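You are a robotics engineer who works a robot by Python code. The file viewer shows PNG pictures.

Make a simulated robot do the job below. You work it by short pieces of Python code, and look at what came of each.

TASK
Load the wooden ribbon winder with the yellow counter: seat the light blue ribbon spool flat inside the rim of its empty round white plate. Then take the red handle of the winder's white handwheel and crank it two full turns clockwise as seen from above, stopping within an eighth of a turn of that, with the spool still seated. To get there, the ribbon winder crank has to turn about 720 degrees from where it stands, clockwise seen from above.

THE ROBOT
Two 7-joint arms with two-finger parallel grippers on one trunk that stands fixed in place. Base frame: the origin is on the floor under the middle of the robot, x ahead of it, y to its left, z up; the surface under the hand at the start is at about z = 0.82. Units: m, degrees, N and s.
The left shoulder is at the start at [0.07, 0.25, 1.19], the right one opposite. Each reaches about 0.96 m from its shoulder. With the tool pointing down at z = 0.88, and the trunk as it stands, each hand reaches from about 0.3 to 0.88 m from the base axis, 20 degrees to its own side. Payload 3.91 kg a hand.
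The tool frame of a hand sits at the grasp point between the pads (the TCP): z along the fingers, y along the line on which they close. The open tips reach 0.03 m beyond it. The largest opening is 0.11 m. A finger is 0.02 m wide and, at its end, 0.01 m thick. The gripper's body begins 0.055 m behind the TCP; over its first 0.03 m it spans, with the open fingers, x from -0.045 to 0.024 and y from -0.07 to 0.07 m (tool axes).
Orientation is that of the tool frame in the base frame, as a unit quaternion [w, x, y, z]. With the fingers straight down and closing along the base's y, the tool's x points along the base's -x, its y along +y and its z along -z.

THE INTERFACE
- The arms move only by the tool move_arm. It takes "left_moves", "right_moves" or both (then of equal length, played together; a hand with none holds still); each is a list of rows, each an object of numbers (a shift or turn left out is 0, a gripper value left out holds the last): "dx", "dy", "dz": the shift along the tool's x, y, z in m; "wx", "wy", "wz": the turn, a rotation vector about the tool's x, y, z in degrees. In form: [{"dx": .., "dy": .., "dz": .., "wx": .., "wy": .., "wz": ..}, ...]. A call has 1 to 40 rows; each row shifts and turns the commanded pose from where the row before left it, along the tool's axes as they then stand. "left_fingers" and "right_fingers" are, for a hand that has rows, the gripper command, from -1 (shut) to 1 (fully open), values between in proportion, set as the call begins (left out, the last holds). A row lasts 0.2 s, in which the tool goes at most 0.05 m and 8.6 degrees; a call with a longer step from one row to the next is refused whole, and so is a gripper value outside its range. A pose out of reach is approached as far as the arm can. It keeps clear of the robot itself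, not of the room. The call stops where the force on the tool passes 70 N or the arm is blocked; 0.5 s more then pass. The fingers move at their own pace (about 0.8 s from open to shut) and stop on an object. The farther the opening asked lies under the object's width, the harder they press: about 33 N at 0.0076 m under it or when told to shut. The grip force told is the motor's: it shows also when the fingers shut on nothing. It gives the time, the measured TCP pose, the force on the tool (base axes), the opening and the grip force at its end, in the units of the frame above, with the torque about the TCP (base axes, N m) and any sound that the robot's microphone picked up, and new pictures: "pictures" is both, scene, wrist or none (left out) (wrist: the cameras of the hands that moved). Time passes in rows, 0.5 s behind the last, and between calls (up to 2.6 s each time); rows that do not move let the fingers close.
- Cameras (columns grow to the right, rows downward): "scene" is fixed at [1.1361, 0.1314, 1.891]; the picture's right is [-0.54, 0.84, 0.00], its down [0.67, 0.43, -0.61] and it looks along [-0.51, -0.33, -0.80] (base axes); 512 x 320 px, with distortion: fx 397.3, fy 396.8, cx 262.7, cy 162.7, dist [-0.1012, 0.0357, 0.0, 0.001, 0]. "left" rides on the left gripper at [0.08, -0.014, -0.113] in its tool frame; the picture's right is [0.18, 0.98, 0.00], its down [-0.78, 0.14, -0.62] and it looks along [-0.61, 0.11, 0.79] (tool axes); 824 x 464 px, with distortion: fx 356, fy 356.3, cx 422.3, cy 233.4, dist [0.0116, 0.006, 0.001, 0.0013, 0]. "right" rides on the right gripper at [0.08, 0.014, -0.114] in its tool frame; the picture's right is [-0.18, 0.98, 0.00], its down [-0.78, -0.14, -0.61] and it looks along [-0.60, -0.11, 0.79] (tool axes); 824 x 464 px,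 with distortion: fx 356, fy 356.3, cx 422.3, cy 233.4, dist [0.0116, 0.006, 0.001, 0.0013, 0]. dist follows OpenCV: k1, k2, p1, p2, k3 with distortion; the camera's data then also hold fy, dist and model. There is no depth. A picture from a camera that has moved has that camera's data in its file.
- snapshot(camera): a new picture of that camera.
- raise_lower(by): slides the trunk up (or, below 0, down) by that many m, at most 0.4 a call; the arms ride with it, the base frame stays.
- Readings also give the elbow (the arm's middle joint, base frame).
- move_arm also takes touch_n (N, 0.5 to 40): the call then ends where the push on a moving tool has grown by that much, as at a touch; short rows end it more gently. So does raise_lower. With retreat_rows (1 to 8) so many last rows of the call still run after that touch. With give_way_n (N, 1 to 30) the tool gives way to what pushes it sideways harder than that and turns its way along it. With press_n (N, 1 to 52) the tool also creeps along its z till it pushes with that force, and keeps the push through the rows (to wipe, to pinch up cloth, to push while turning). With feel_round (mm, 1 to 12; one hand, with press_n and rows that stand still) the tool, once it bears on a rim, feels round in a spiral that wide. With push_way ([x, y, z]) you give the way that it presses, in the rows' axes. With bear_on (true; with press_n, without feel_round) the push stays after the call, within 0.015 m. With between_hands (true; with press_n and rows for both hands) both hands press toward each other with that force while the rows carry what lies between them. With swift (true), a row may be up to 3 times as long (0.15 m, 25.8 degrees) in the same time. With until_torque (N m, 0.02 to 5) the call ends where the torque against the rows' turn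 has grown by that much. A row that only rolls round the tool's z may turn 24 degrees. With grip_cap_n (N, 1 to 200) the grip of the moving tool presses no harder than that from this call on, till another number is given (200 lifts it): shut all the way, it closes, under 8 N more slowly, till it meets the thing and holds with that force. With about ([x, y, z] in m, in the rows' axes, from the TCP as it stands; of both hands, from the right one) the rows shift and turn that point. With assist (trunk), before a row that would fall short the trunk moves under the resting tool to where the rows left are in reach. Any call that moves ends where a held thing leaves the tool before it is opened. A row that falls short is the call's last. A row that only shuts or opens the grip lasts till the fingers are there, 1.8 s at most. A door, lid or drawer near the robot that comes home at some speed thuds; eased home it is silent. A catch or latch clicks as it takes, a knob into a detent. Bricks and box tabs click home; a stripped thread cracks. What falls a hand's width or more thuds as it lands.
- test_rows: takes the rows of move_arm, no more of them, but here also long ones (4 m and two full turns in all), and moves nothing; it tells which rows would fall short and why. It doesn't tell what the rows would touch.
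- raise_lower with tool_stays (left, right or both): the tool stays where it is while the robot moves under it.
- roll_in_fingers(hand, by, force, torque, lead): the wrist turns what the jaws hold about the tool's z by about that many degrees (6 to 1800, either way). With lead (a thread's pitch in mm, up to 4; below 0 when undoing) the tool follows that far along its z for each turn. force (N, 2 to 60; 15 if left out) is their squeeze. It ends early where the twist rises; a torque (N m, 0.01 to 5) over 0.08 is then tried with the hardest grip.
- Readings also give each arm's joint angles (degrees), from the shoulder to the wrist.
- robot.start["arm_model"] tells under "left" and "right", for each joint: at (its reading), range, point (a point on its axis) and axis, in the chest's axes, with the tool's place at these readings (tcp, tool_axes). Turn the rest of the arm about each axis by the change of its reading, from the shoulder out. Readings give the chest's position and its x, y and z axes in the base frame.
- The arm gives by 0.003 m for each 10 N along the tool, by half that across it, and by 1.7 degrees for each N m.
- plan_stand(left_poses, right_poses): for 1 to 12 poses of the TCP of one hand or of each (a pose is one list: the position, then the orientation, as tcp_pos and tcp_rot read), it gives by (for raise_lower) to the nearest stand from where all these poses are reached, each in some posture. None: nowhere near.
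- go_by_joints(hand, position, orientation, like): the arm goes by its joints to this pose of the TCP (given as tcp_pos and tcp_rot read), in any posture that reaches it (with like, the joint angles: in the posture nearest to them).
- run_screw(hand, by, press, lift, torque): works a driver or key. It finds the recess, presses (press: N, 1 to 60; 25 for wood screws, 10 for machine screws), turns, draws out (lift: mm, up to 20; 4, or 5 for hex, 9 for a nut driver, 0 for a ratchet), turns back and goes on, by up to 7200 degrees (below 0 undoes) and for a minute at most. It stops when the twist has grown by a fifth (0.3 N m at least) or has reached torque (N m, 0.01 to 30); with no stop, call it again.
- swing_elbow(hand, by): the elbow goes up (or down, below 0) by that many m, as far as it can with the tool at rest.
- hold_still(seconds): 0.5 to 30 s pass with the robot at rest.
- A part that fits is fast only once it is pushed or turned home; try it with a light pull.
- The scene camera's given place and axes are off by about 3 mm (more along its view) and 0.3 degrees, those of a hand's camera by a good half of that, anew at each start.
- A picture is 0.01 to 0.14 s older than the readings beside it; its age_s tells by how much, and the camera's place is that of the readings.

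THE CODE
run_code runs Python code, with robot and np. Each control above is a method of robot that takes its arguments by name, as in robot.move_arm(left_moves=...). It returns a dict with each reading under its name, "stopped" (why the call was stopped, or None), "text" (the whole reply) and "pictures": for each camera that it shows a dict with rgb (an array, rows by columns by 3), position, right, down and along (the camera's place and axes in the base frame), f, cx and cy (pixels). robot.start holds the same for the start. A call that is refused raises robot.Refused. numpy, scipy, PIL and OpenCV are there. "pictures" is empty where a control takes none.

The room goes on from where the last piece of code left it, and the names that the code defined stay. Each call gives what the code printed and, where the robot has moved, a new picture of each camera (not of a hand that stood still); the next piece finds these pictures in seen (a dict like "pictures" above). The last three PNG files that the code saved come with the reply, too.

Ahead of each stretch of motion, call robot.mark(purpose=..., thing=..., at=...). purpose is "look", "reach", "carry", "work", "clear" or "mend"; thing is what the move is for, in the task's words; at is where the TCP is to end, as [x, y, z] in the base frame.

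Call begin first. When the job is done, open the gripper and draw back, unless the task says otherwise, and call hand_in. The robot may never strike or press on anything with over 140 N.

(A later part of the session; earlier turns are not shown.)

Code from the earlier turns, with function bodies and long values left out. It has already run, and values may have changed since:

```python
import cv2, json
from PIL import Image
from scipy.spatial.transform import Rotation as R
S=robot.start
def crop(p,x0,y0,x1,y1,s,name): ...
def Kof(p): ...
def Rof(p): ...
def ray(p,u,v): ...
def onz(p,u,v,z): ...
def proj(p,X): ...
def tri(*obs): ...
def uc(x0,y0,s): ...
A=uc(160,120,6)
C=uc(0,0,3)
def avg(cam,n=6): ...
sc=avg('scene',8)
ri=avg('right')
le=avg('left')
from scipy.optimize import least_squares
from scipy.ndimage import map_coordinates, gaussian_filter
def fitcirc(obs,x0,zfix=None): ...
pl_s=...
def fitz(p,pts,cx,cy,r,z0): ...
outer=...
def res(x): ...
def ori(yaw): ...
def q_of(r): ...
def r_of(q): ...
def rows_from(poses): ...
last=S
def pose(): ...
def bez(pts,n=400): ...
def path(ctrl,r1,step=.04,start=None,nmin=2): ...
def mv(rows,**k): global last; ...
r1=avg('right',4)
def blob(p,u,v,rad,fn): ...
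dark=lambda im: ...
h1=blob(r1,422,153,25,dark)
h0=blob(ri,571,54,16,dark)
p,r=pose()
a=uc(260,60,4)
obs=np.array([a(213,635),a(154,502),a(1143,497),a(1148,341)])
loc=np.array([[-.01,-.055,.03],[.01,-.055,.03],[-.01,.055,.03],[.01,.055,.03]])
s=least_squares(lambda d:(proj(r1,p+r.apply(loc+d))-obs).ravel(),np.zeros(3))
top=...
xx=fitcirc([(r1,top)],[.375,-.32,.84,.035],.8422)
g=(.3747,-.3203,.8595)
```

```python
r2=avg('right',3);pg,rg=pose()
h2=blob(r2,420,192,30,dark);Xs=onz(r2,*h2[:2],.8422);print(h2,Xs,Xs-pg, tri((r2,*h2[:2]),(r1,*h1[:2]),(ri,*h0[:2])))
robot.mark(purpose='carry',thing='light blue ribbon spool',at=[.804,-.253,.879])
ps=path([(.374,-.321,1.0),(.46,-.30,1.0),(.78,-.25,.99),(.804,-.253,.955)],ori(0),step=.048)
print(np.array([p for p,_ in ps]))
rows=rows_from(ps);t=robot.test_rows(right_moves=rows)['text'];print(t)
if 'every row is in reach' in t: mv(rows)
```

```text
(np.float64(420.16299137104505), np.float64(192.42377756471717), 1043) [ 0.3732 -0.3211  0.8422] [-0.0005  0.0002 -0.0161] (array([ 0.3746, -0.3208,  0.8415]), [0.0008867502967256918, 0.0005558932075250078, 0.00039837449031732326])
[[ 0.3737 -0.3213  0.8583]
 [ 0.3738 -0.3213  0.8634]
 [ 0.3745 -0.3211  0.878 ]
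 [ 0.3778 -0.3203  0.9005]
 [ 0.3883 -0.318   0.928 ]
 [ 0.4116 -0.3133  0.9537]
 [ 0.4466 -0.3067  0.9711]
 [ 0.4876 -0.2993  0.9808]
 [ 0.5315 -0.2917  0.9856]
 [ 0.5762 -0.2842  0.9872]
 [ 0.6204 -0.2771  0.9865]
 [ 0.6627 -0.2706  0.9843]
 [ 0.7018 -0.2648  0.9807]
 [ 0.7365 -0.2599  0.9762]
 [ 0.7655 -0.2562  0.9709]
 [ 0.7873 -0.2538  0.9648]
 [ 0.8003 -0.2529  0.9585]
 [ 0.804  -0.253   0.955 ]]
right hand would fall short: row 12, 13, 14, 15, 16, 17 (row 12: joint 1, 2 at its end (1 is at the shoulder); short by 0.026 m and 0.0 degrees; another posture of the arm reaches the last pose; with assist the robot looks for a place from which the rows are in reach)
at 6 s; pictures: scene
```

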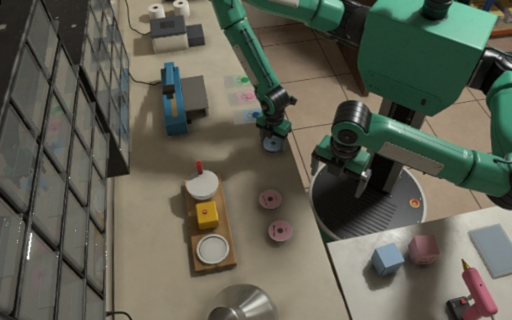

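```python
M=S['arm_model']['right']
def fk(q,ch=None):
    ch=np.array(last['chest position']);CA=np.array(last['chest axes']).T
    Rr=np.eye(3);t=np.zeros(3);pts=[]
    for i in range(7):
        pt=np.array(M['point'][i]);ax=np.array(M['axis'][i]);ax/=np.linalg.norm(ax)
        pts.append(ch+CA@(Rr@pt+t))
        Ri=R.from_rotvec(ax*np.radians(q[i]-M['at'][i])).as_matrix()
        t=Rr@(pt-Ri@pt)+t;Rr=Rr@Ri
    return ch+CA@(Rr@np.array(M['tcp'])+t),R.from_matrix(CA@Rr@np.array(M['tool_axes']).T),np.array(pts)
q0=np.array(last['right_joint angles']);print(fk(q0)[0],pose()[0])
lo,hi=np.array(M['range']).T
def ik(p,r,qs,w=2e-5):
    def res(q):
        a,b,_=fk(q);return np.r_[a-p,.3*(b*r.inv()).as_rotvec(),w*(q-qs)]
    s=least_squares(res,np.clip(qs,lo+1,hi-1),bounds=(lo,hi));return s.x,np.linalg.norm(s.fun[:6])
ql,e=ik(np.array([.374,-.321,.98]),ori(0),q0);print(ql,e)
for seed in [(90,20,80,40,80,90,0),(90,20,-80,40,80,-90,0),(60,20,-40,40,40,-90,0),(60,20,0,40,0,-90,0),(60,20,40,40,130,-90,0),(90,20,80,40,90,-80,90),(100,10,140,40,40,-70,90)]:
    qq,e=ik(np.array([.804,-.253,.96]),ori(0),np.array(seed,float));print(qq.round(0),round(e,4),fk(qq)[2][3])
for via in [[(.374,-.321,.93),(.6,-.27,.97)],[(.374,-.321,.93),(.38,-.45,1.0),(.6,-.35,1.0)],[(.374,-.321,.93),(.36,-.48,1.0),(.6,-.35,1.0)],[(.374,-.321,.93),(.40,-.55,1.02),(.6,-.40,1.02)]]:
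    ps=[pose()]+[(np.array(p),ori(0)) for p in via+[(.804,-.253,.96)]]
    print(via,robot.test_rows(right_moves=rows_from(ps))['text'])
```

```text
[ 0.3725 -0.3206  0.8604] [ 0.3737 -0.3213  0.8583]
[-31.4597 123.2458  16.2239 138.4197  95.7909 -56.5892  60.5725] 7.165850902301286e-06
[ 87. -20.  90.  42.  91.  87. 158.] 0.0 [ 0.4538 -0.1336  1.1703]
[ 84.  20. -81.  42.  81. -90.  21.] 0.0 [ 0.4517 -0.368   1.1515]
[  71.   13.  -38.   42.   41. -103.   14.] 0.0 [ 0.4478 -0.3268  1.079 ]
[  67.    1.   -3.   42.    3. -108.    1.] 0.0 [ 0.4466 -0.2581  1.052 ]
[  72.   14.  -42.   42.   45. -102.   15.] 0.0 [ 0.4481 -0.3332  1.0847]
[ 94. -18. 112.  42.  72.  79. 159.] 0.0 [ 0.4561 -0.1414  1.2117]
[103. -11. 147.  42.  37.  69. 167.] 0.0 [ 0.459  -0.1846  1.2665]
[(0.374, -0.321, 0.93), (0.6, -0.27, 0.97)] right hand would fall short: row 3 (row 3: joint 1, 2 at its end (1 is at the shoulder); short by 0.138 m and 0.0 degrees; another posture of the arm reaches the last pose; with assist the robot looks for a place from which the rows are in reach)
[(0.374, -0.321, 0.93), (0.38, -0.45, 1.0), (0.6, -0.35, 1.0)] right hand would fall short: row 4 (row 4: joint 1, 2 at its end (1 is at the shoulder); short by 0.121 m and 0.0 degrees; another posture of the arm reaches the last pose; with assist the robot looks for a place from which the rows are in reach)
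[(0.374, -0.321, 0.93), (0.36, -0.48, 1.0), (0.6, -0.35, 1.0)] right hand would fall short: row 4 (row 4: joint 1, 2 at its end (1 is at the shoulder); short by 0.119 m and 0.0 degrees; another posture of the arm reaches the last pose; with assist the robot looks for a place from which the rows are in reach)
[(0.374, -0.321, 0.93), (0.4, -0.55, 1.02), (0.6, -0.4, 1.02)] right hand would fall short: row 4 (row 4: joint 1, 2 at its end (1 is at the shoulder); short by 0.12 m and 0.0 degrees; another posture of the arm reaches the last pose; with assist the robot looks for a place from which the rows are in reach)
at 6 s; pictures: scene
```

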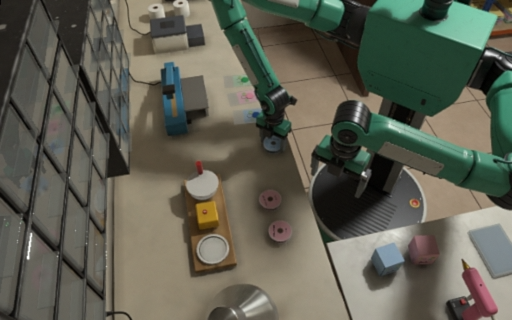

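```python
def show(qa,qb):
    for t in np.linspace(0,1,11):
        a,b,pts=fk(qa+(qb-qa)*t);print(round(t,1),'tcp',a,'tilt',round(np.degrees(np.arccos(-b.as_matrix()[2,2])),0),'elb',pts[3],'wr',pts[5],'x-y',round(a[0]-a[1],2))
for zl in [.95]:
    ql,e=ik(np.array([.374,-.321,zl]),ori(0),q0)
    for tgt,seed in [((.804,-.253,.96),(84,20,-81,42,81,-90,21)),((.804,-.253,.96),(71,13,-38,42,41,-103,14)),((.60,-.28,.98),(60,50,-60,95,80,-90,50)),((.50,-.30,.98),(50,60,-40,115,80,-90,60))]:
        qb,e=ik(np.array(tgt),ori(0),np.array(seed,float));print(ql.round(),qb.round(),e);show(ql,qb)
```

```text
[-37. 125.  15. 138.  91. -52.  64.] [ 84.  20. -81.  42.  81. -90.  21.] 7.070189554239365e-08
0.0 tcp [ 0.374 -0.321  0.95 ] tilt 0.0 elb [ 0.2274 -0.5726  1.3692] wr [ 0.374  -0.3211  1.14  ] x-y 0.69
0.1 tcp [ 0.4299 -0.4094  0.9646] tilt 7.0 elb [ 0.1599 -0.6118  1.3376] wr [ 0.4074 -0.4068  1.1532] x-y 0.84
0.2 tcp [ 0.4576 -0.4896  0.9604] tilt 10.0 elb [ 0.1117 -0.6377  1.2823] wr [ 0.4233 -0.4894  1.1473] x-y 0.95
0.3 tcp [ 0.4739 -0.5445  0.9316] tilt 12.0 elb [ 0.0905 -0.6493  1.2128] wr [ 0.4357 -0.5538  1.1174] x-y 1.02
0.4 tcp [ 0.4955 -0.5642  0.8855] tilt 13.0 elb [ 0.0998 -0.6462  1.1411] wr [ 0.459  -0.5889  1.0703] x-y 1.06
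0.5 tcp [ 0.5316 -0.5475  0.8377] tilt 16.0 elb [ 0.1379 -0.6287  1.0794] wr [ 0.5017 -0.5894  1.0206] x-y 1.08
0.6 tcp [ 0.5822 -0.5013  0.8043] tilt 18.0 elb [ 0.1986 -0.5974  1.0381] wr [ 0.5631 -0.5568  0.985 ] x-y 1.08
0.7 tcp [ 0.6414 -0.4374  0.7965] tilt 19.0 elb [ 0.2718 -0.5538  1.0245] wr [ 0.635  -0.4975  0.9766] x-y 1.08
0.8 tcp [ 0.7018 -0.3689  0.8191] tilt 16.0 elb [ 0.346  -0.4996  1.0411] wr [ 0.706  -0.4211  1.0018] x-y 1.07
0.9 tcp [ 0.7576 -0.3057  0.8735] tilt 10.0 elb [ 0.4093 -0.4369  1.086 ] wr [ 0.7653 -0.3372  1.0607] x-y 1.06
1.0 tcp [ 0.804 -0.253  0.96 ] tilt 0.0 elb [ 0.4518 -0.3682  1.1525] wr [ 0.804  -0.2531  1.15  ] x-y 1.06
[-37. 125.  15. 138.  91. -52.  64.] [  71.   13.  -38.   42.   41. -103.   14.] 1.1661997472606434e-07
0.0 tcp [ 0.374 -0.321  0.95 ] tilt 0.0 elb [ 0.2274 -0.5726  1.3692] wr [ 0.374  -0.3211  1.14  ] x-y 0.69
0.1 tcp [ 0.4489 -0.4061  0.9789] tilt 11.0 elb [ 0.1615 -0.6133  1.3329] wr [ 0.4124 -0.3982  1.1652] x-y 0.86
0.2 tcp [ 0.4915 -0.4951  0.9962] tilt 19.0 elb [ 0.1139 -0.6393  1.2739] wr [ 0.433  -0.4782  1.1762] x-y 0.99
0.3 tcp [ 0.5141 -0.5702  0.989 ] tilt 22.0 elb [ 0.0917 -0.6497  1.201 ] wr [ 0.4464 -0.5485  1.1652] x-y 1.08
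0.4 tcp [ 0.5338 -0.6164  0.9572] tilt 22.0 elb [ 0.0985 -0.644   1.1251] wr [ 0.466  -0.5974  1.1337] x-y 1.15
0.5 tcp [ 0.564  -0.6253  0.9122] tilt 19.0 elb [ 0.133  -0.6224  1.0575] wr [ 0.502  -0.6162  1.0915] x-y 1.19
0.6 tcp [ 0.6097 -0.5955  0.8708] tilt 16.0 elb [ 0.1901 -0.5858  1.0082] wr [ 0.5576 -0.6006  1.0535] x-y 1.21
0.7 tcp [ 0.6667 -0.5326  0.8489] tilt 13.0 elb [ 0.2611 -0.5357  0.9845] wr [ 0.628  -0.5507  1.0341] x-y 1.2
0.8 tcp [ 0.7251 -0.4467  0.8562] tilt 10.0 elb [ 0.335  -0.4741  0.9898] wr [ 0.7017 -0.4708  1.0432] x-y 1.17
0.9 tcp [ 0.7738 -0.3499  0.8946] tilt 6.0 elb [ 0.4006 -0.4036  1.0231] wr [ 0.7645 -0.3685  1.0835] x-y 1.12
1.0 tcp [ 0.804 -0.253  0.96 ] tilt 0.0 elb [ 0.4479 -0.327   1.0792] wr [ 0.804  -0.2531  1.15  ] x-y 1.06
[-37. 125.  15. 138.  91. -52.  64.] [  69.   47.  -63.   99.   77. -102.   47.] 1.3195955980502307e-06
0.0 tcp [ 0.374 -0.321  0.95 ] tilt 0.0 elb [ 0.2274 -0.5726  1.3692] wr [ 0.374  -0.3211  1.14  ] x-y 0.69
0.1 tcp [ 0.398  -0.3782  0.9654] tilt 4.0 elb [ 0.1714 -0.603   1.351 ] wr [ 0.3849 -0.3723  1.1548] x-y 0.78
0.2 tcp [ 0.4103 -0.4247  0.9713] tilt 6.0 elb [ 0.1266 -0.6262  1.3162] wr [ 0.3902 -0.4177  1.1601] x-y 0.84
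0.3 tcp [ 0.4184 -0.4562  0.9664] tilt 7.0 elb [ 0.0978 -0.6417  1.2694] wr [ 0.3956 -0.4532  1.155 ] x-y 0.87
0.4 tcp [ 0.4287 -0.4702  0.9533] tilt 7.0 elb [ 0.0878 -0.6492  1.2165] wr [ 0.4064 -0.4752  1.1419] x-y 0.9
0.5 tcp [ 0.4457 -0.4664  0.9372] tilt 7.0 elb [ 0.0976 -0.6486  1.164 ] wr [ 0.4261 -0.4813  1.1256] x-y 0.91
0.6 tcp [ 0.4705 -0.4465  0.9242] tilt 9.0 elb [ 0.126  -0.6399  1.1184] wr [ 0.4555 -0.4704  1.1121] x-y 0.92
0.7 tcp [ 0.5015 -0.4137  0.9195] tilt 9.0 elb [ 0.1697 -0.6234  1.0853] wr [ 0.4925 -0.4427  1.1071] x-y 0.92
0.8 tcp [ 0.5357 -0.3721  0.9266] tilt 8.0 elb [ 0.2238 -0.5995  1.0691] wr [ 0.5326 -0.3998  1.1146] x-y 0.91
0.9 tcp [ 0.5696 -0.3262  0.9469] tilt 5.0 elb [ 0.2823 -0.5687  1.0722] wr [ 0.5703 -0.3444  1.136 ] x-y 0.9
1.0 tcp [ 0.6  -0.28  0.98] tilt 0.0 elb [ 0.3387 -0.5319  1.0951] wr [ 0.6    -0.2801  1.17  ] x-y 0.88
[-37. 125.  15. 138.  91. -52.  64.] [  55.   56.  -50.  118.   77. -107.   53.] 2.1245790872199097e-06
0.0 tcp [ 0.374 -0.321  0.95 ] tilt 0.0 elb [ 0.2274 -0.5726  1.3692] wr [ 0.374  -0.3211  1.14  ] x-y 0.69
0.1 tcp [ 0.3862 -0.3666  0.9641] tilt 3.0 elb [ 0.1778 -0.5999  1.3536] wr [ 0.3773 -0.3599  1.1538] x-y 0.75
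0.2 tcp [ 0.3909 -0.4023  0.9713] tilt 5.0 elb [ 0.1364 -0.6216  1.3249] wr [ 0.3775 -0.3932  1.1606] x-y 0.79
0.3 tcp [ 0.3929 -0.4261  0.971 ] tilt 5.0 elb [ 0.1065 -0.6373  1.2859] wr [ 0.378  -0.4186  1.1603] x-y 0.82
0.4 tcp [ 0.3962 -0.4373  0.9651] tilt 4.0 elb [ 0.0906 -0.6468  1.2404] wr [ 0.382  -0.4346  1.1546] x-y 0.83
0.5 tcp [ 0.4036 -0.436   0.9565] tilt 4.0 elb [ 0.09   -0.6499  1.1928] wr [ 0.3916 -0.4398  1.146 ] x-y 0.84
0.6 tcp [ 0.4164 -0.4233  0.9487] tilt 4.0 elb [ 0.1045 -0.6466  1.1475] wr [ 0.4075 -0.4335  1.1382] x-y 0.84
0.7 tcp [ 0.4341 -0.401   0.9451] tilt 5.0 elb [ 0.1329 -0.637   1.1088] wr [ 0.429  -0.4156  1.1345] x-y 0.84
0.8 tcp [ 0.4554 -0.3713  0.9483] tilt 5.0 elb [ 0.1726 -0.6212  1.0804] wr [ 0.4538 -0.3867  1.1377] x-y 0.83
0.9 tcp [ 0.478  -0.3369  0.9598] tilt 3.0 elb [ 0.2203 -0.5996  1.0652] wr [ 0.4787 -0.3476  1.1495] x-y 0.81
1.0 tcp [ 0.5  -0.3   0.98] tilt 0.0 elb [ 0.272  -0.5725  1.0648] wr [ 0.5    -0.3001  1.17  ] x-y 0.8
at 6 s; pictures: none, as the robot has not moved
```

```python
for ctrl in [[(.374,-.321,1.0),(.36,-.60,.97),(.55,-.3,1.0),(.78,-.25,.99)],
             [(.374,-.321,1.0),(.30,-.60,1.0),(.50,-.3,1.0),(.78,-.25,.99)],
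             [(.374,-.321,1.0),(.30,-.66,.93),(.50,-.3,.97),(.78,-.25,.99)],
             [(.374,-.321,1.05),(.30,-.5,1.15),(.50,-.3,1.1),(.78,-.25,1.02)],
             [(.374,-.321,1.15),(.50,-.3,1.25),(.78,-.25,1.05)]]:
    ps=path(ctrl+[(.804,-.253,.955)],ori(0),step=.048)
    P=np.array([p for p,_ in ps]);print(len(ps),P[:,1].min(),P[:,2].max(),robot.test_rows(right_moves=rows_from(ps))['text'][:150])
```

```text
20 -0.4075600418174075 0.9855417687415806 right hand would fall short: row 14, 15, 16, 17, 18, 19 (row 14: joint 1, 2 at its end (1 is at the shoulder); short by 0.024 m and 0.0 degrees; anoth
21 -0.40765007475712445 0.9929571134792983 right hand would fall short: row 15, 16, 17, 18, 19, 20 (row 15: joint 1, 2 at its end (1 is at the shoulder); short by 0.028 m and 0.0 degrees; anoth
21 -0.42817610431173575 0.971399345210804 right hand would fall short: row 15, 16, 17, 18, 19, 20 (row 15: joint 1, 2 at its end (1 is at the shoulder); short by 0.03 m and 0.0 degrees; anothe
23 -0.3715654025643288 1.0834407134475739 right hand would fall short: row 16, 17, 18, 19, 20, 21 (row 16: joint 1, 2 at its end (1 is at the shoulder); short by 0.005 m and 0.0 degrees; anoth
23 -0.3213 1.132484074194253 right hand would fall short: row 16, 17, 18, 19, 20, 21 (row 16: joint 1, 2 at its end (1 is at the shoulder); short by 0.026 m and 0.0 degrees; anoth
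at 6 s; pictures: scene
```

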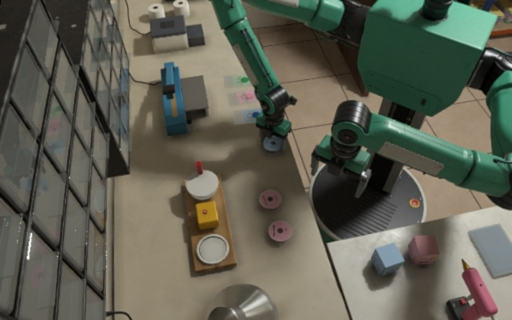

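```python
robot.mark(purpose='carry',thing='light blue ribbon spool',at=[.804,-.253,.879])
mv(rows_from(path([(.374,-.321,.92),(.378,-.325,.96)],ori(0),step=.04)))
ql=np.array(last['right_joint angles'])
tgt=np.array([.52,-.295,.99])
qb,e=ik(tgt,ori(0),np.array([66,58,-62,114,82,-98,55.]));print(qb,e);show(ql,qb)
```

```text
{'stopped': None, 'clock': 6.9, 'right_tcp_pos': [0.3773, -0.325, 0.9607], 'right_tcp_rot': [-0.001, 0.0, 1.0, -0.001], 'right_force': [0.4, 0.6, -0.4], 'right_ft_torque': [0.01, -0.01, -0.02], 'right_gripper_width': 0.0687, 'right_gripper_force': 19.1, 'right_joint angles': [-33.0, 127.2, 12.8, 138.0, 93.8, -50.8, 61.8], 'right_elbow': [0.2194, -0.567, 1.3835], "right joints allow a turn about the tool's z of": [110.0, -230.0], 'chest position': [0.0045, -0.0017, 1.1906]}
["right joints allow a turn about the tool's z of: [110.0, -230.0]"]
[  67.1788   57.0327  -63.259   114.3904   81.7091 -101.523    53.6456] 3.9393260901087026e-07
0.0 tcp [ 0.3749 -0.3228  0.9628] tilt 0.0 elb [ 0.221  -0.5657  1.3862] wr [ 0.3746 -0.3222  1.1528] x-y 0.7
0.1 tcp [ 0.3879 -0.371   0.9775] tilt 3.0 elb [ 0.1685 -0.5946  1.3699] wr [ 0.3779 -0.3657  1.1672] x-y 0.76
0.2 tcp [ 0.3928 -0.4083  0.9839] tilt 5.0 elb [ 0.1256 -0.6179  1.3392] wr [ 0.3776 -0.4028  1.1732] x-y 0.8
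0.3 tcp [ 0.3954 -0.4323  0.9816] tilt 5.0 elb [ 0.0962 -0.635   1.2979] wr [ 0.3782 -0.4309  1.1709] x-y 0.83
0.4 tcp [ 0.4002 -0.4422  0.9731] tilt 5.0 elb [ 0.0828 -0.6457  1.2505] wr [ 0.3835 -0.448   1.1623] x-y 0.84
0.5 tcp [ 0.4103 -0.4384  0.9622] tilt 6.0 elb [ 0.0863 -0.6499  1.2024] wr [ 0.3958 -0.4526  1.1511] x-y 0.85
0.6 tcp [ 0.4264 -0.4224  0.9532] tilt 7.0 elb [ 0.1063 -0.6475  1.1587] wr [ 0.4156 -0.444   1.1416] x-y 0.85
0.7 tcp [ 0.4475 -0.397   0.9496] tilt 8.0 elb [ 0.1405 -0.6386  1.1242] wr [ 0.4413 -0.4226  1.1378] x-y 0.84
0.8 tcp [ 0.4717 -0.3651  0.954 ] tilt 7.0 elb [ 0.1854 -0.6234  1.1029] wr [ 0.4699 -0.3893  1.1424] x-y 0.84
0.9 tcp [ 0.4965 -0.3301  0.9674] tilt 5.0 elb [ 0.2365 -0.6024  1.0974] wr [ 0.4974 -0.346   1.1568] x-y 0.83
1.0 tcp [ 0.52  -0.295  0.99 ] tilt 0.0 elb [ 0.2888 -0.5758  1.1089] wr [ 0.52   -0.2951  1.18  ] x-y 0.81
at 7 s; pictures: scene, right
```

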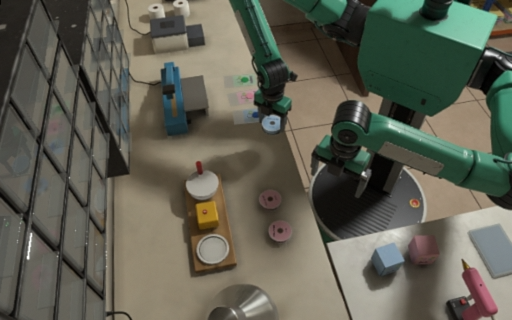

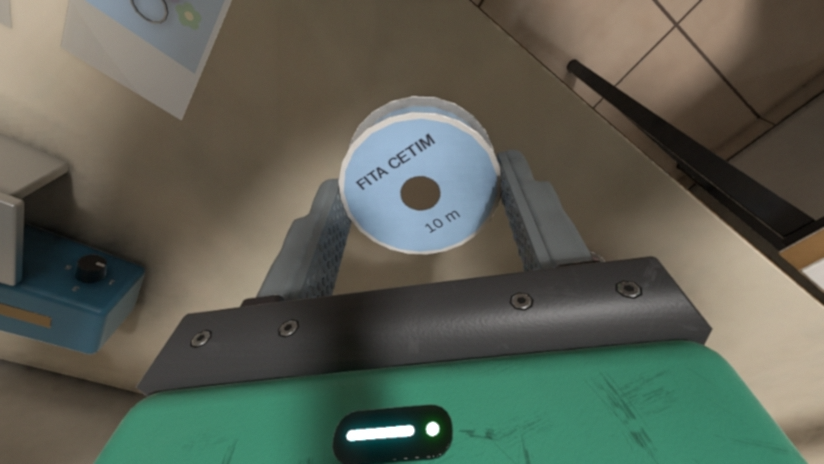

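```python
last=robot.go_by_joints(hand='right',position=tgt.tolist(),orientation=[0,0,1,0],like=qb.round(1).tolist());print(last['text'])
r3=avg('right',3);Image.fromarray(r3['rgb']).save('a.png')
ps=path([(.70,-.255,.995),(.78,-.25,.99),(.804,-.253,.955)],ori(0),step=.048)
rows=rows_from(ps);t=robot.test_rows(right_moves=rows_from(ps+[(np.array([.804,-.253,.872]),ori(0))]))['text'];print(t)
if 'every row is in reach' in t and last['stopped'] is None and last['right_gripper_width']>.06: mv(rows)
```

```text
Traceback (most recent call last):
  File "code16", line 2, in <module>
    last=robot.go_by_joints(hand='right',position=tgt.tolist(),orientation=[0,0,1,0],like=qb.round(1).tolist());print(last['text'])
Refused: it found no way there; nothing moved
at 7 s; pictures: scene
```

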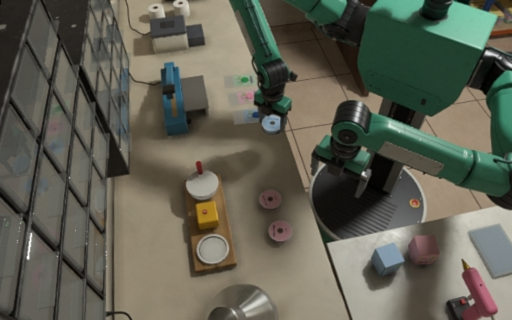

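```python
def summ(qa,qb):
    T=[fk(qa+(qb-qa)*t) for t in np.linspace(0,1,21)];P=np.array([t[0] for t in T])
    d=P[-1]-P[0];s=np.clip((P-P[0])@d/(d@d),0,1);dev=np.linalg.norm(P-P[0]-s[:,None]*d,axis=1).max()
    return dict(minz=round(P[:,2].min(),3),miny=round(P[:,1].min(),3),dev=round(dev,3),tilt=round(max(np.degrees(np.arccos(-t[1].as_matrix()[2,2])) for t in T)),elb=T[-1][2][3].round(2))
cands={}
for tg in [(.52,-.295,.99),(.48,-.33,.99),(.46,-.36,.98),(.44,-.38,.97)]:
    for seed in [(66,58,-62,114,82,-98,55.),(90,60,-88,114,88,-88,55.),(110,62,-108,114,95,-75,55.)]:
        qq,e=ik(np.array(tg),ori(0),np.array(seed));cands[tg,seed[0]]=qq;print(tg,qq.round(),round(e,4),summ(ql,qq))
```

```text
(0.52, -0.295, 0.99) [  67.   57.  -63.  114.   82. -102.   54.] 0.0 {'minz': np.float64(0.95), 'miny': np.float64(-0.442), 'dev': np.float64(0.123), 'tilt': 8, 'elb': array([ 0.29, -0.58,  1.11])}
(0.52, -0.295, 0.99) [ 88.  60. -90. 114.  89. -89.  55.] 0.0 {'minz': np.float64(0.943), 'miny': np.float64(-0.44), 'dev': np.float64(0.118), 'tilt': 13, 'elb': array([ 0.29, -0.59,  1.18])}
(0.52, -0.295, 0.99) [ 106.   58. -112.  114.   95.  -79.   54.] 0.0 {'minz': np.float64(0.933), 'miny': np.float64(-0.433), 'dev': np.float64(0.111), 'tilt': 19, 'elb': array([ 0.29, -0.58,  1.25])}
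(0.48, -0.33, 0.99) [ 65.  65. -62. 121.  84. -99.  52.] 0.0 {'minz': np.float64(0.962), 'miny': np.float64(-0.438), 'dev': np.float64(0.115), 'tilt': 6, 'elb': array([ 0.24, -0.61,  1.12])}
(0.48, -0.33, 0.99) [ 88.  68. -90. 121.  89. -89.  53.] 0.0 {'minz': np.float64(0.954), 'miny': np.float64(-0.44), 'dev': np.float64(0.117), 'tilt': 10, 'elb': array([ 0.24, -0.61,  1.19])}
(0.48, -0.33, 0.99) [ 108.   66. -113.  121.   93.  -81.   53.] 0.0 {'minz': np.float64(0.945), 'miny': np.float64(-0.437), 'dev': np.float64(0.114), 'tilt': 16, 'elb': array([ 0.24, -0.61,  1.24])}
(0.46, -0.36, 0.98) [ 63.  72. -62. 123.  84. -96.  49.] 0.0 {'minz': np.float64(0.963), 'miny': np.float64(-0.443), 'dev': np.float64(0.106), 'tilt': 5, 'elb': array([ 0.2 , -0.62,  1.13])}
(0.46, -0.36, 0.98) [ 87.  73. -90. 123.  88. -88.  49.] 0.0 {'minz': np.float64(0.955), 'miny': np.float64(-0.446), 'dev': np.float64(0.114), 'tilt': 8, 'elb': array([ 0.2 , -0.63,  1.18])}
(0.46, -0.36, 0.98) [ 108.   72. -114.  123.   91.  -81.   49.] 0.0 {'minz': np.float64(0.945), 'miny': np.float64(-0.445), 'dev': np.float64(0.114), 'tilt': 13, 'elb': array([ 0.21, -0.62,  1.23])}
(0.44, -0.38, 0.97) [ 61.  77. -63. 125.  84. -93.  47.] 0.0 {'minz': np.float64(0.961), 'miny': np.float64(-0.445), 'dev': np.float64(0.09), 'tilt': 5, 'elb': array([ 0.17, -0.63,  1.15])}
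(0.44, -0.38, 0.97) [ 86.  78. -91. 125.  87. -86.  47.] 0.0 {'minz': np.float64(0.954), 'miny': np.float64(-0.451), 'dev': np.float64(0.101), 'tilt': 7, 'elb': array([ 0.17, -0.64,  1.18])}
(0.44, -0.38, 0.97) [ 107.   77. -114.  125.   89.  -82.   47.] 0.0 {'minz': np.float64(0.945), 'miny': np.float64(-0.452), 'dev': np.float64(0.106), 'tilt': 11, 'elb': array([ 0.18, -0.64,  1.21])}
at 7 s; pictures: none, as the robot has not moved
```

```python
ok=False
for key in [((.52,-.295,.99),90),((.48,-.33,.99),90),((.48,-.33,.99),110),((.46,-.36,.98),90),((.44,-.38,.97),90),((.44,-.38,.97),66)]:
    try:
        last=robot.go_by_joints(hand='right',position=list(key[0]),orientation=[0,0,1,0],like=cands[key].round(1).tolist());print(key,last['text']);ok=True;break
    except robot.Refused as e: print(key,e)
if ok:
    r3=avg('right',3)
    ps=path([(.70,-.255,.995),(.78,-.25,.99),(.804,-.253,.955)],ori(0),step=.048)
    rows=rows_from(ps);t=robot.test_rows(right_moves=rows_from(ps+[(np.array([.804,-.253,.872]),ori(0))]))['text'];print(t)
```

```text
((0.52, -0.295, 0.99), 90) clock: 12.3
left_tcp_pos: [0.577, -0.0168, 1.1147]
left_tcp_rot: [-0.001, 0.0, 1.0, 0.001]
left_force: [0.8, 0.7, -0.3]
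left_ft_torque: [0.04, -0.02, -0.02]
left_gripper_width: 0.1098
left_gripper_force: 0.1
left_joint angles: [94.8, 14.0, -78.8, 88.3, -85.7, 102.5, -104.8]
left_elbow: [0.4587, 0.3282, 1.2264]
right_tcp_pos: [0.5202, -0.2955, 0.9912]
right_tcp_rot: [0.0, 0.002, 1.0, 0.002]
right_force: [-0.2, 0.4, -0.4]
right_ft_torque: [-0.01, 0.01, 0.01]
right_gripper_width: 0.0687
right_gripper_force: 19.2
right_joint angles: [86.6, 60.0, -86.8, 115.1, 88.4, -90.8, 55.3]
right_elbow: [0.2853, -0.5844, 1.1764]
trunk travel left (down, up): [-0.625, 0.315]
chest position: [0.0039, -0.0016, 1.1899]
chest axes: [[1.0, 0.0, -0.0041], [0.0, 1.0, 0.0013], [0.0041, -0.0013, 1.0]]
every row is in reach
at 12 s; pictures: scene, right
```

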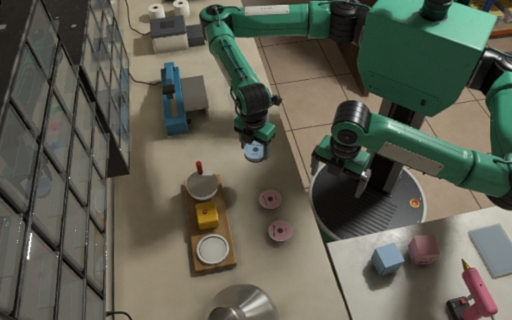

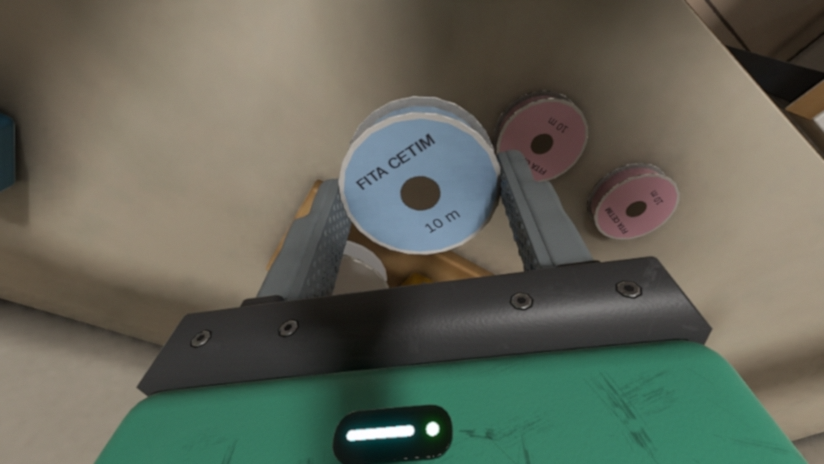

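```python
mv(rows)
r4=avg('right',4);crop(r4,100,0,620,280,3,'a.png')
```

```text
{'stopped': None, 'clock': 14.7, 'right_tcp_pos': [0.8043, -0.2524, 0.9528], 'right_tcp_rot': [0.001, -0.002, 1.0, -0.001], 'right_force': [-0.2, 0.1, 0.0], 'right_ft_torque': [0.03, 0.02, -0.02], 'right_gripper_width': 0.0687, 'right_gripper_force': 19.4, 'right_joint angles': [86.1, 21.2, -87.9, 44.0, 86.7, -87.6, 22.6], 'right_elbow': [0.4491, -0.376, 1.1639], "right joints allow a turn about the tool's z of": [150.0, -190.0], 'chest position': [0.0059, -0.0003, 1.1885]}
["right joints allow a turn about the tool's z of: [150.0, -190.0]"]
at 15 s; pictures: scene, right, a.png
```

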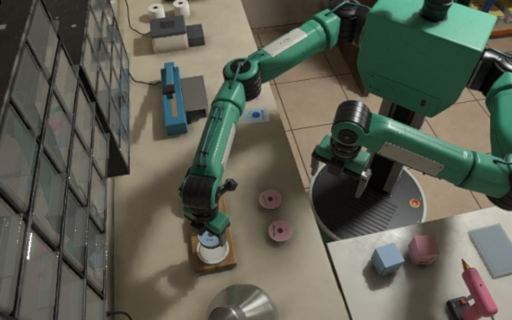

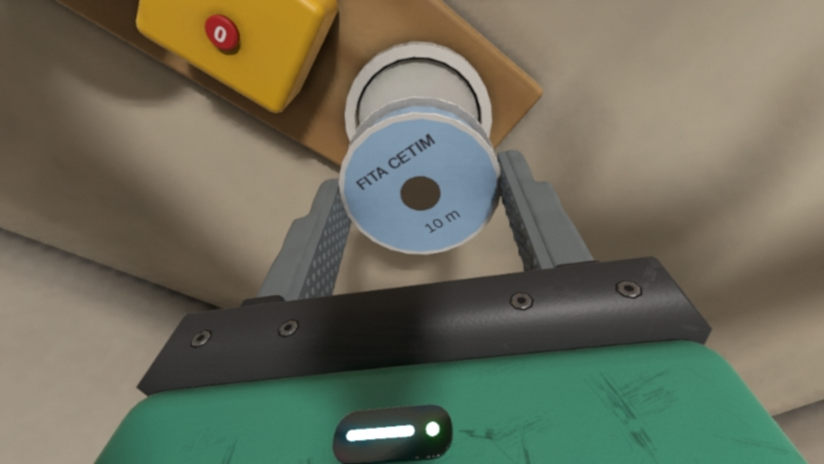

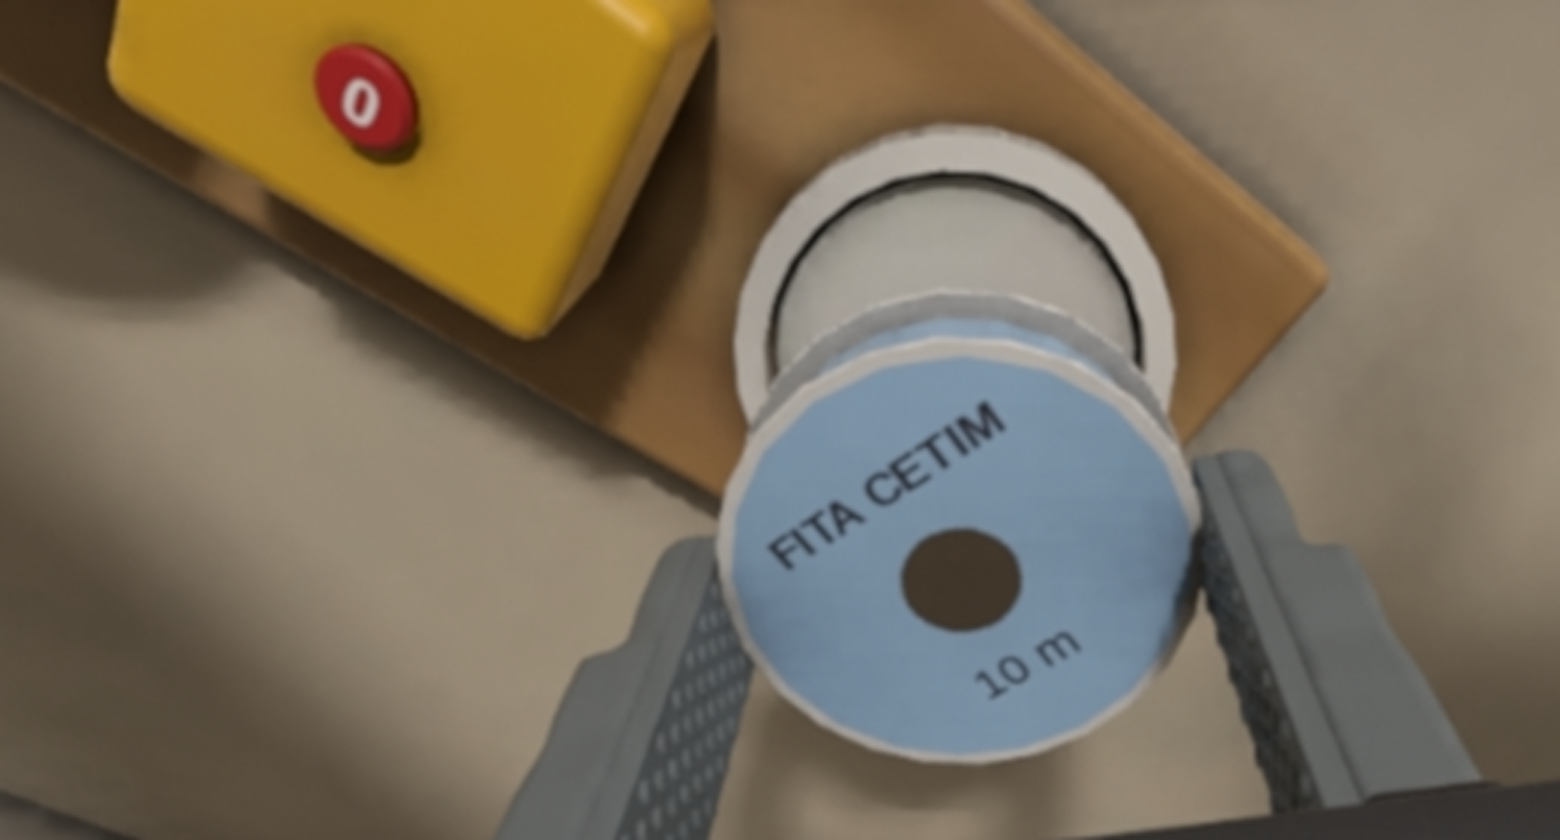

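```python
a=uc(100,0,3)
o4=[a(*q) for q in [(745,415),(734,340),(750,265),(800,188),(870,143),(950,127),(1030,140),(1100,182),(1155,255),(1176,340),(1171,405)]]
i4=[a(*q) for q in [(768,360),(775,295),(810,235),(870,188),(950,170),(1030,186),(1100,235),(1138,305),(1144,360)]]
for z in [.845,.848,.851]:
    print(z,fitcirc([(r4,o4)],[.8,-.25,z,.045],z),fitcirc([(r4,i4)],[.8,-.25,z,.04],z))
print(fitcirc([(r4,o4),(le,outer),(sc,pl_s)],[.8,-.25,.85,.045]))
print(fitcirc([(r4,o4),(le,outer)],[.8,-.25,.85,.045]))
print('button',tri((sc,*A(269,549)),(le,*C(315,503)),(r4,*a(361,101))))
p,r=pose();print(onz(r4,*a(961,580),p[2]-.0161)-p)
```

```text
0.845 (array([ 0.8068, -0.2557,  0.845 ,  0.0469]), np.float64(0.00016674439758419926)) (array([ 0.807 , -0.2557,  0.8634,  0.04  ]), np.float64(0.00017133516174611642))
0.848 (array([ 0.8057, -0.2554,  0.848 ,  0.0462]), np.float64(0.00016449312287889544)) (array([ 0.8058, -0.2554,  0.848 ,  0.0395]), np.float64(0.0001690219057267723))
0.851 (array([ 0.8045, -0.2552,  0.851 ,  0.0456]), np.float64(0.00016224184838628875)) (array([ 0.8047, -0.2552,  0.851 ,  0.0389]), np.float64(0.00016670864976728875))
(array([ 0.8043, -0.2541,  0.8471,  0.0458]), np.float64(0.0011474039133003394))
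(array([ 0.8071, -0.2552,  0.8436,  0.0465]), np.float64(0.0006692988768673137))
button (array([ 0.7342, -0.3312,  0.8838]), [0.001110542994443195, 0.0017849632723334382, 0.002169752482206817])
[-0.0023 -0.0004 -0.0161]
at 15 s; pictures: none, as the robot has not moved
```

```python
robot.mark(purpose='carry',thing='light blue ribbon spool',at=[.8058,-.2545,.878])
mv(rows_from(path([(.8058,-.2545,.93),(.8058,-.2545,.893)],ori(0),step=.025)))
if np.linalg.norm(pose()[0][:2]-[.8058,-.2545])<.0025:
    p,r=pose()
    ps=[(p,r)]+[(np.array([.8058,-.2545,z]),ori(0)) for z in np.arange(p[2]-.003,.870,-.003)]
    mv(rows_from(ps),touch_n=3)
```

```text
{'stopped': None, 'clock': 15.9, 'right_tcp_pos': [0.8059, -0.2535, 0.8927], 'right_tcp_rot': [0.0, -0.002, 1.0, -0.001], 'right_force': [-1.2, 0.0, -0.4], 'right_ft_torque': [0.01, 0.02, 0.0], 'right_gripper_width': 0.0687, 'right_gripper_force': 19.2, 'right_joint angles': [81.3, 19.6, -87.4, 40.3, 84.6, -83.3, 20.7], 'right_elbow': [0.4493, -0.3643, 1.1308], "right joints allow a turn about the tool's z of": [150.0, -190.0], 'chest position': [0.006, -0.0001, 1.1885]}
["right joints allow a turn about the tool's z of: [150.0, -190.0]"]
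{'stopped': "stopped in row 6 (right hand): the force on the tool changed by as much as was asked; the commanded pose now lies on the row's line, as far along as the tool got", 'clock': 17.6, 'right_tcp_pos': [0.8065, -0.2547, 0.8824], 'right_tcp_rot': [0.0, 0.003, 1.0, 0.0], 'right_force': [-0.7, 0.6, 0.9], 'right_ft_torque': [0.03, 0.01, -0.01], 'right_gripper_width': 0.0687, 'right_gripper_force': 19.0, 'right_joint angles': [80.4, 19.0, -87.0, 38.9, 84.2, -82.6, 20.4], 'right_elbow': [0.4489, -0.3628, 1.1228], "right joints allow a turn about the tool's z of": [150.0, -190.0], 'chest position': [0.0058, -0.0001, 1.1884]}
["right joints allow a turn about the tool's z of: [150.0, -190.0]", "stopped in row 6 (right hand): the force on the tool changed by as much as was asked; the commanded pose now lies on the row's line, as far along as the tool got"]
at 18 s; pictures: scene, right
```

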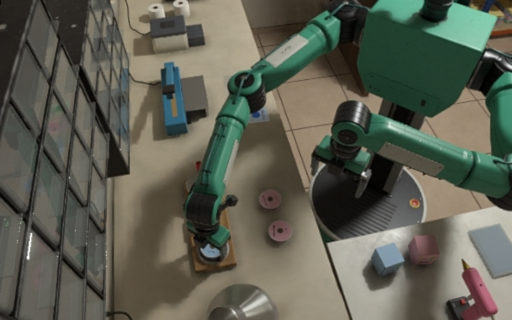

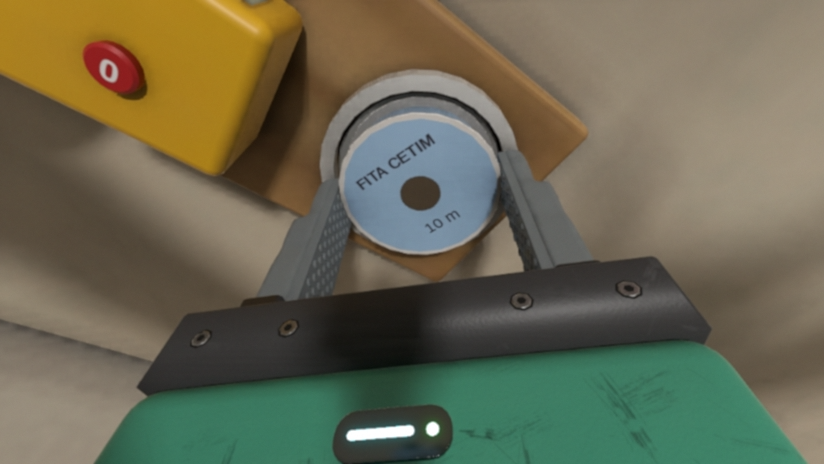

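```python
r5=avg('right',4);crop(r5,300,50,540,290,5,'a.png')
def edgepts(p,c,rad,z,angs,dr=.003,sign=0):
    g=gaussian_filter(p['rgb'].astype(float)[...,2],.7);out=[]
    for t in np.radians(angs):
        rs=np.linspace(rad-dr,rad+dr,61);X=np.c_[c[0]+rs*np.cos(t),c[1]+rs*np.sin(t),np.full(61,z)];uv=proj(p,X)
        v=map_coordinates(g,[uv[:,1],uv[:,0]],order=3);d=np.gradient(v);i=np.argmax(np.abs(d) if sign==0 else sign*d);out.append(uv[i])
    return out
e4=edgepts(r4,(.8052,-.2553),.046,.849,range(95,266,10),sign=-1);e5=edgepts(r5,(.8052,-.2553),.046,.85,range(115,246,10),sign=-1)
print(fitcirc([(r4,e4),(r5,e5)],[.8,-.25,.85,.045]))
print('corner',tri((r4,543,92),(r5,588,131)),'button',tri((r4,*a(361,101)),(r5,108.5,70.5)))
```

```text
(array([ 0.8059, -0.2554,  0.8464,  0.046 ]), np.float64(0.00048125583625295055))
corner (array([ 0.8035, -0.1756,  0.8358]), [7.09678309665993e-05, 7.096783096649794e-05]) button (array([ 0.7359, -0.3335,  0.8835]), [0.0005229358173597752, 0.0005229358173596569])
at 18 s; pictures: a.png
```

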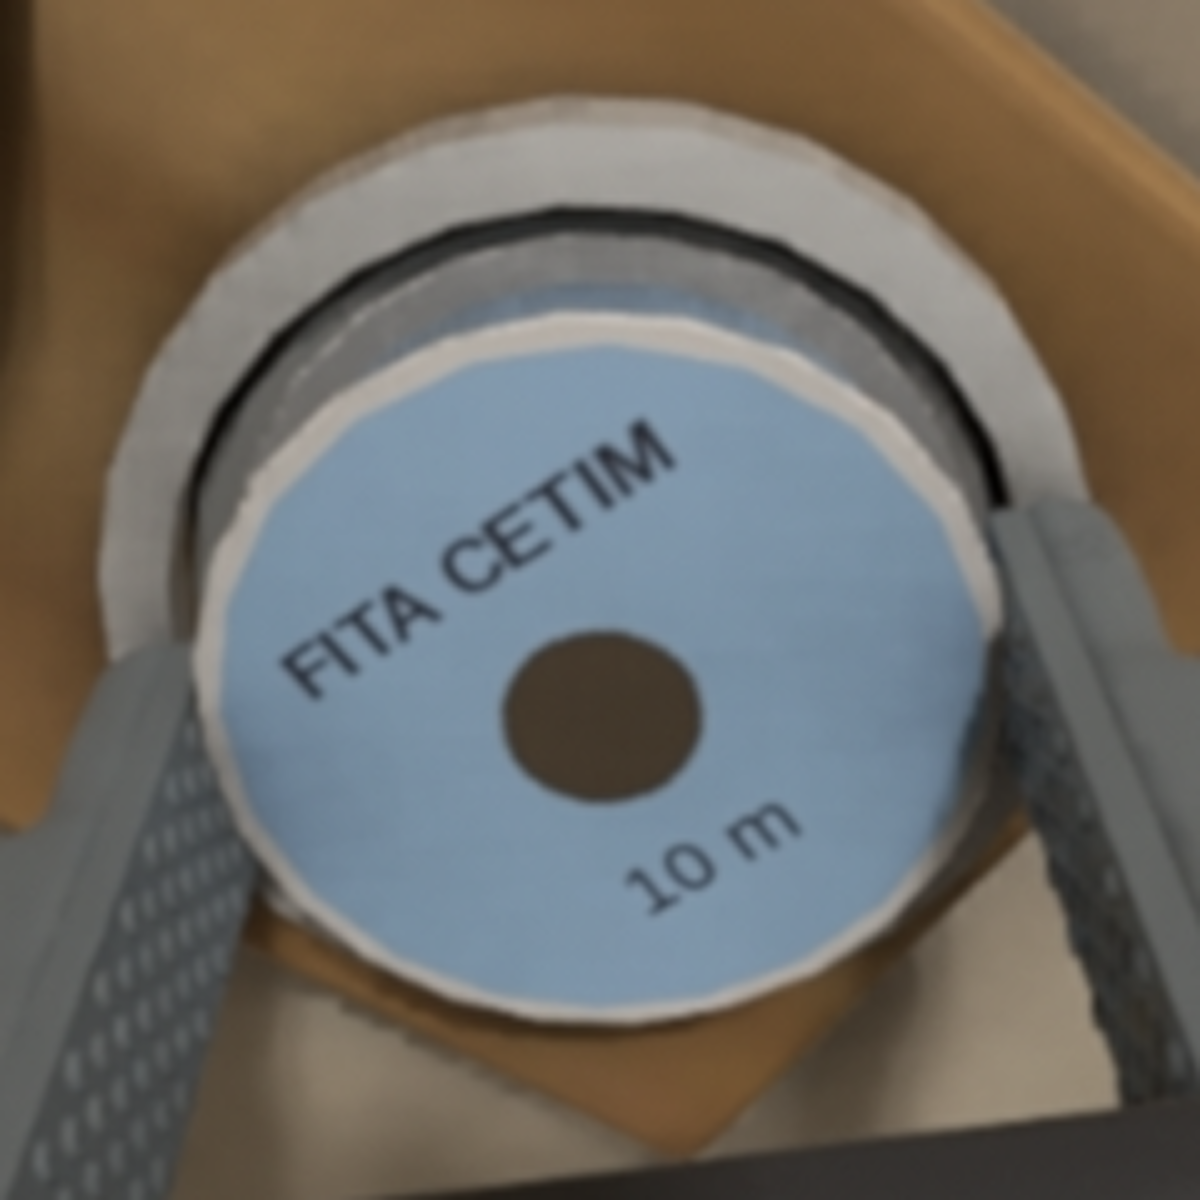

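```python
b=uc(300,50,5)
i5=[b(*q) for q in [(170,620),(170,540),(205,430),(270,338),(360,265),(455,226),(560,206),(675,212),(780,244),(870,295),(945,367),(995,455)]]
o5=[b(*q) for q in [(99,570),(112,470),(150,375),(445,140),(565,122),(690,127),(800,158),(1060,400),(1085,480)]]
print(fitcirc([(r4,i4),(r5,i5)],[.8,-.25,.85,.04]))
print(fitcirc([(r4,o4),(r5,o5)],[.8,-.25,.85,.046]))
top=[b(*q) for q in [(193,655),(215,555),(262,470),(340,395),(440,340),(560,311),(690,317),(800,355),(890,415),(960,495),(1000,610),(985,760),(895,915),(750,1005),(600,1024),(450,1000),(310,920),(215,775)]]
p,r=pose();xx=fitcirc([(r5,top)],[.8,-.25,.86,.035],p[2]-.0161);print(xx,p[2]-.0161)
print(fitz(r5,[b(*q) for q in [(290,375),(360,310),(450,260),(570,230),(680,234),(780,272),(870,335),(935,400)]],xx[0][0],xx[0][1],xx[0][3],.84))
```

```text
(array([ 0.8024, -0.2546,  0.8568,  0.0376]), np.float64(0.00023578975707952662))
(array([ 0.8031, -0.2547,  0.8554,  0.0443]), np.float64(0.000554370764462888))
(array([ 0.8039, -0.2545,  0.8603,  0.0342]), np.float64(0.0003588639806248509)) 0.8663
(array([0.8466]), np.float64(0.00028685867959133045))
at 18 s; pictures: none, as the robot has not moved
```

```python
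robot.mark(purpose='clear',thing='light blue ribbon spool',at=pose()[0].tolist())
mv([dict(dx=0)],right_fingers=0.6)
r6=avg('right',3);crop(r6,280,50,560,290,4,'a.png')
H=(.628,-.431,.995)
ps=path([(.806,-.255,1.0),(.79,-.27,1.02),(.66,-.40,1.03),H],ori(0),step=.046)
print(np.array([p for p,_ in ps]))
rows=rows_from(ps);t=robot.test_rows(right_moves=rows)['text'];print(t)
if 'every row is in reach' in t and last['right_gripper_width']>.082:
    robot.mark(purpose='reach',thing='red handle of the handwheel',at=[.628,-.431,.93])
    mv(rows)
    r7=avg('right',4);crop(r7,260,20,640,300,3,'b.png')
```

```text
{'stopped': None, 'clock': 18.9, 'right_tcp_pos': [0.806, -0.2557, 0.882], 'right_tcp_rot': [-0.001, 0.003, 1.0, 0.0], 'right_force': [-1.2, -0.3, 0.0], 'right_mean force': [-0.11, -0.07, 0.44], 'right_ft_torque': [-0.03, 0.03, 0.01], 'right_gripper_width': 0.0882, 'right_gripper_force': 0.0, 'right_joint angles': [80.4, 19.1, -87.0, 39.0, 84.2, -82.6, 20.3], 'right_elbow': [0.447, -0.3588, 1.1232], "right joints allow a turn about the tool's z of": [150.0, -190.0], 'chest position': [0.0059, -0.0002, 1.1885]}
["right joints allow a turn about the tool's z of: [150.0, -190.0]"]
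[[ 0.806  -0.2557  0.882 ]
 [ 0.806  -0.2557  0.8887]
 [ 0.8056 -0.2559  0.9073]
 [ 0.8035 -0.2578  0.9351]
 [ 0.7952 -0.2658  0.9681]
 [ 0.7747 -0.2859  0.9952]
 [ 0.7465 -0.3137  1.0093]
 [ 0.7168 -0.3432  1.0148]
 [ 0.6885 -0.3713  1.0151]
 [ 0.6637 -0.3959  1.0118]
 [ 0.6442 -0.4151  1.0057]
 [ 0.632  -0.4271  0.9987]
 [ 0.628  -0.431   0.995 ]]
every row is in reach
{'stopped': None, 'clock': 22.4, 'right_tcp_pos': [0.6266, -0.4298, 0.9944], 'right_tcp_rot': [0.002, -0.001, 1.0, 0.001], 'right_force': [-0.1, 0.2, 0.6], 'right_ft_torque': [0.0, -0.01, 0.0], 'right_gripper_width': 0.0882, 'right_gripper_force': 0.0, 'right_joint angles': [87.1, 60.1, -85.1, 88.7, 88.3, -92.0, 28.2], 'right_elbow': [0.2883, -0.5876, 1.1732], "right joints allow a turn about the tool's z of": [140.0, -200.0], 'chest position': [0.0042, -0.0021, 1.1829]}
["right joints allow a turn about the tool's z of: [140.0, -200.0]"]
at 22 s; pictures: scene, right, a.png, b.png
```

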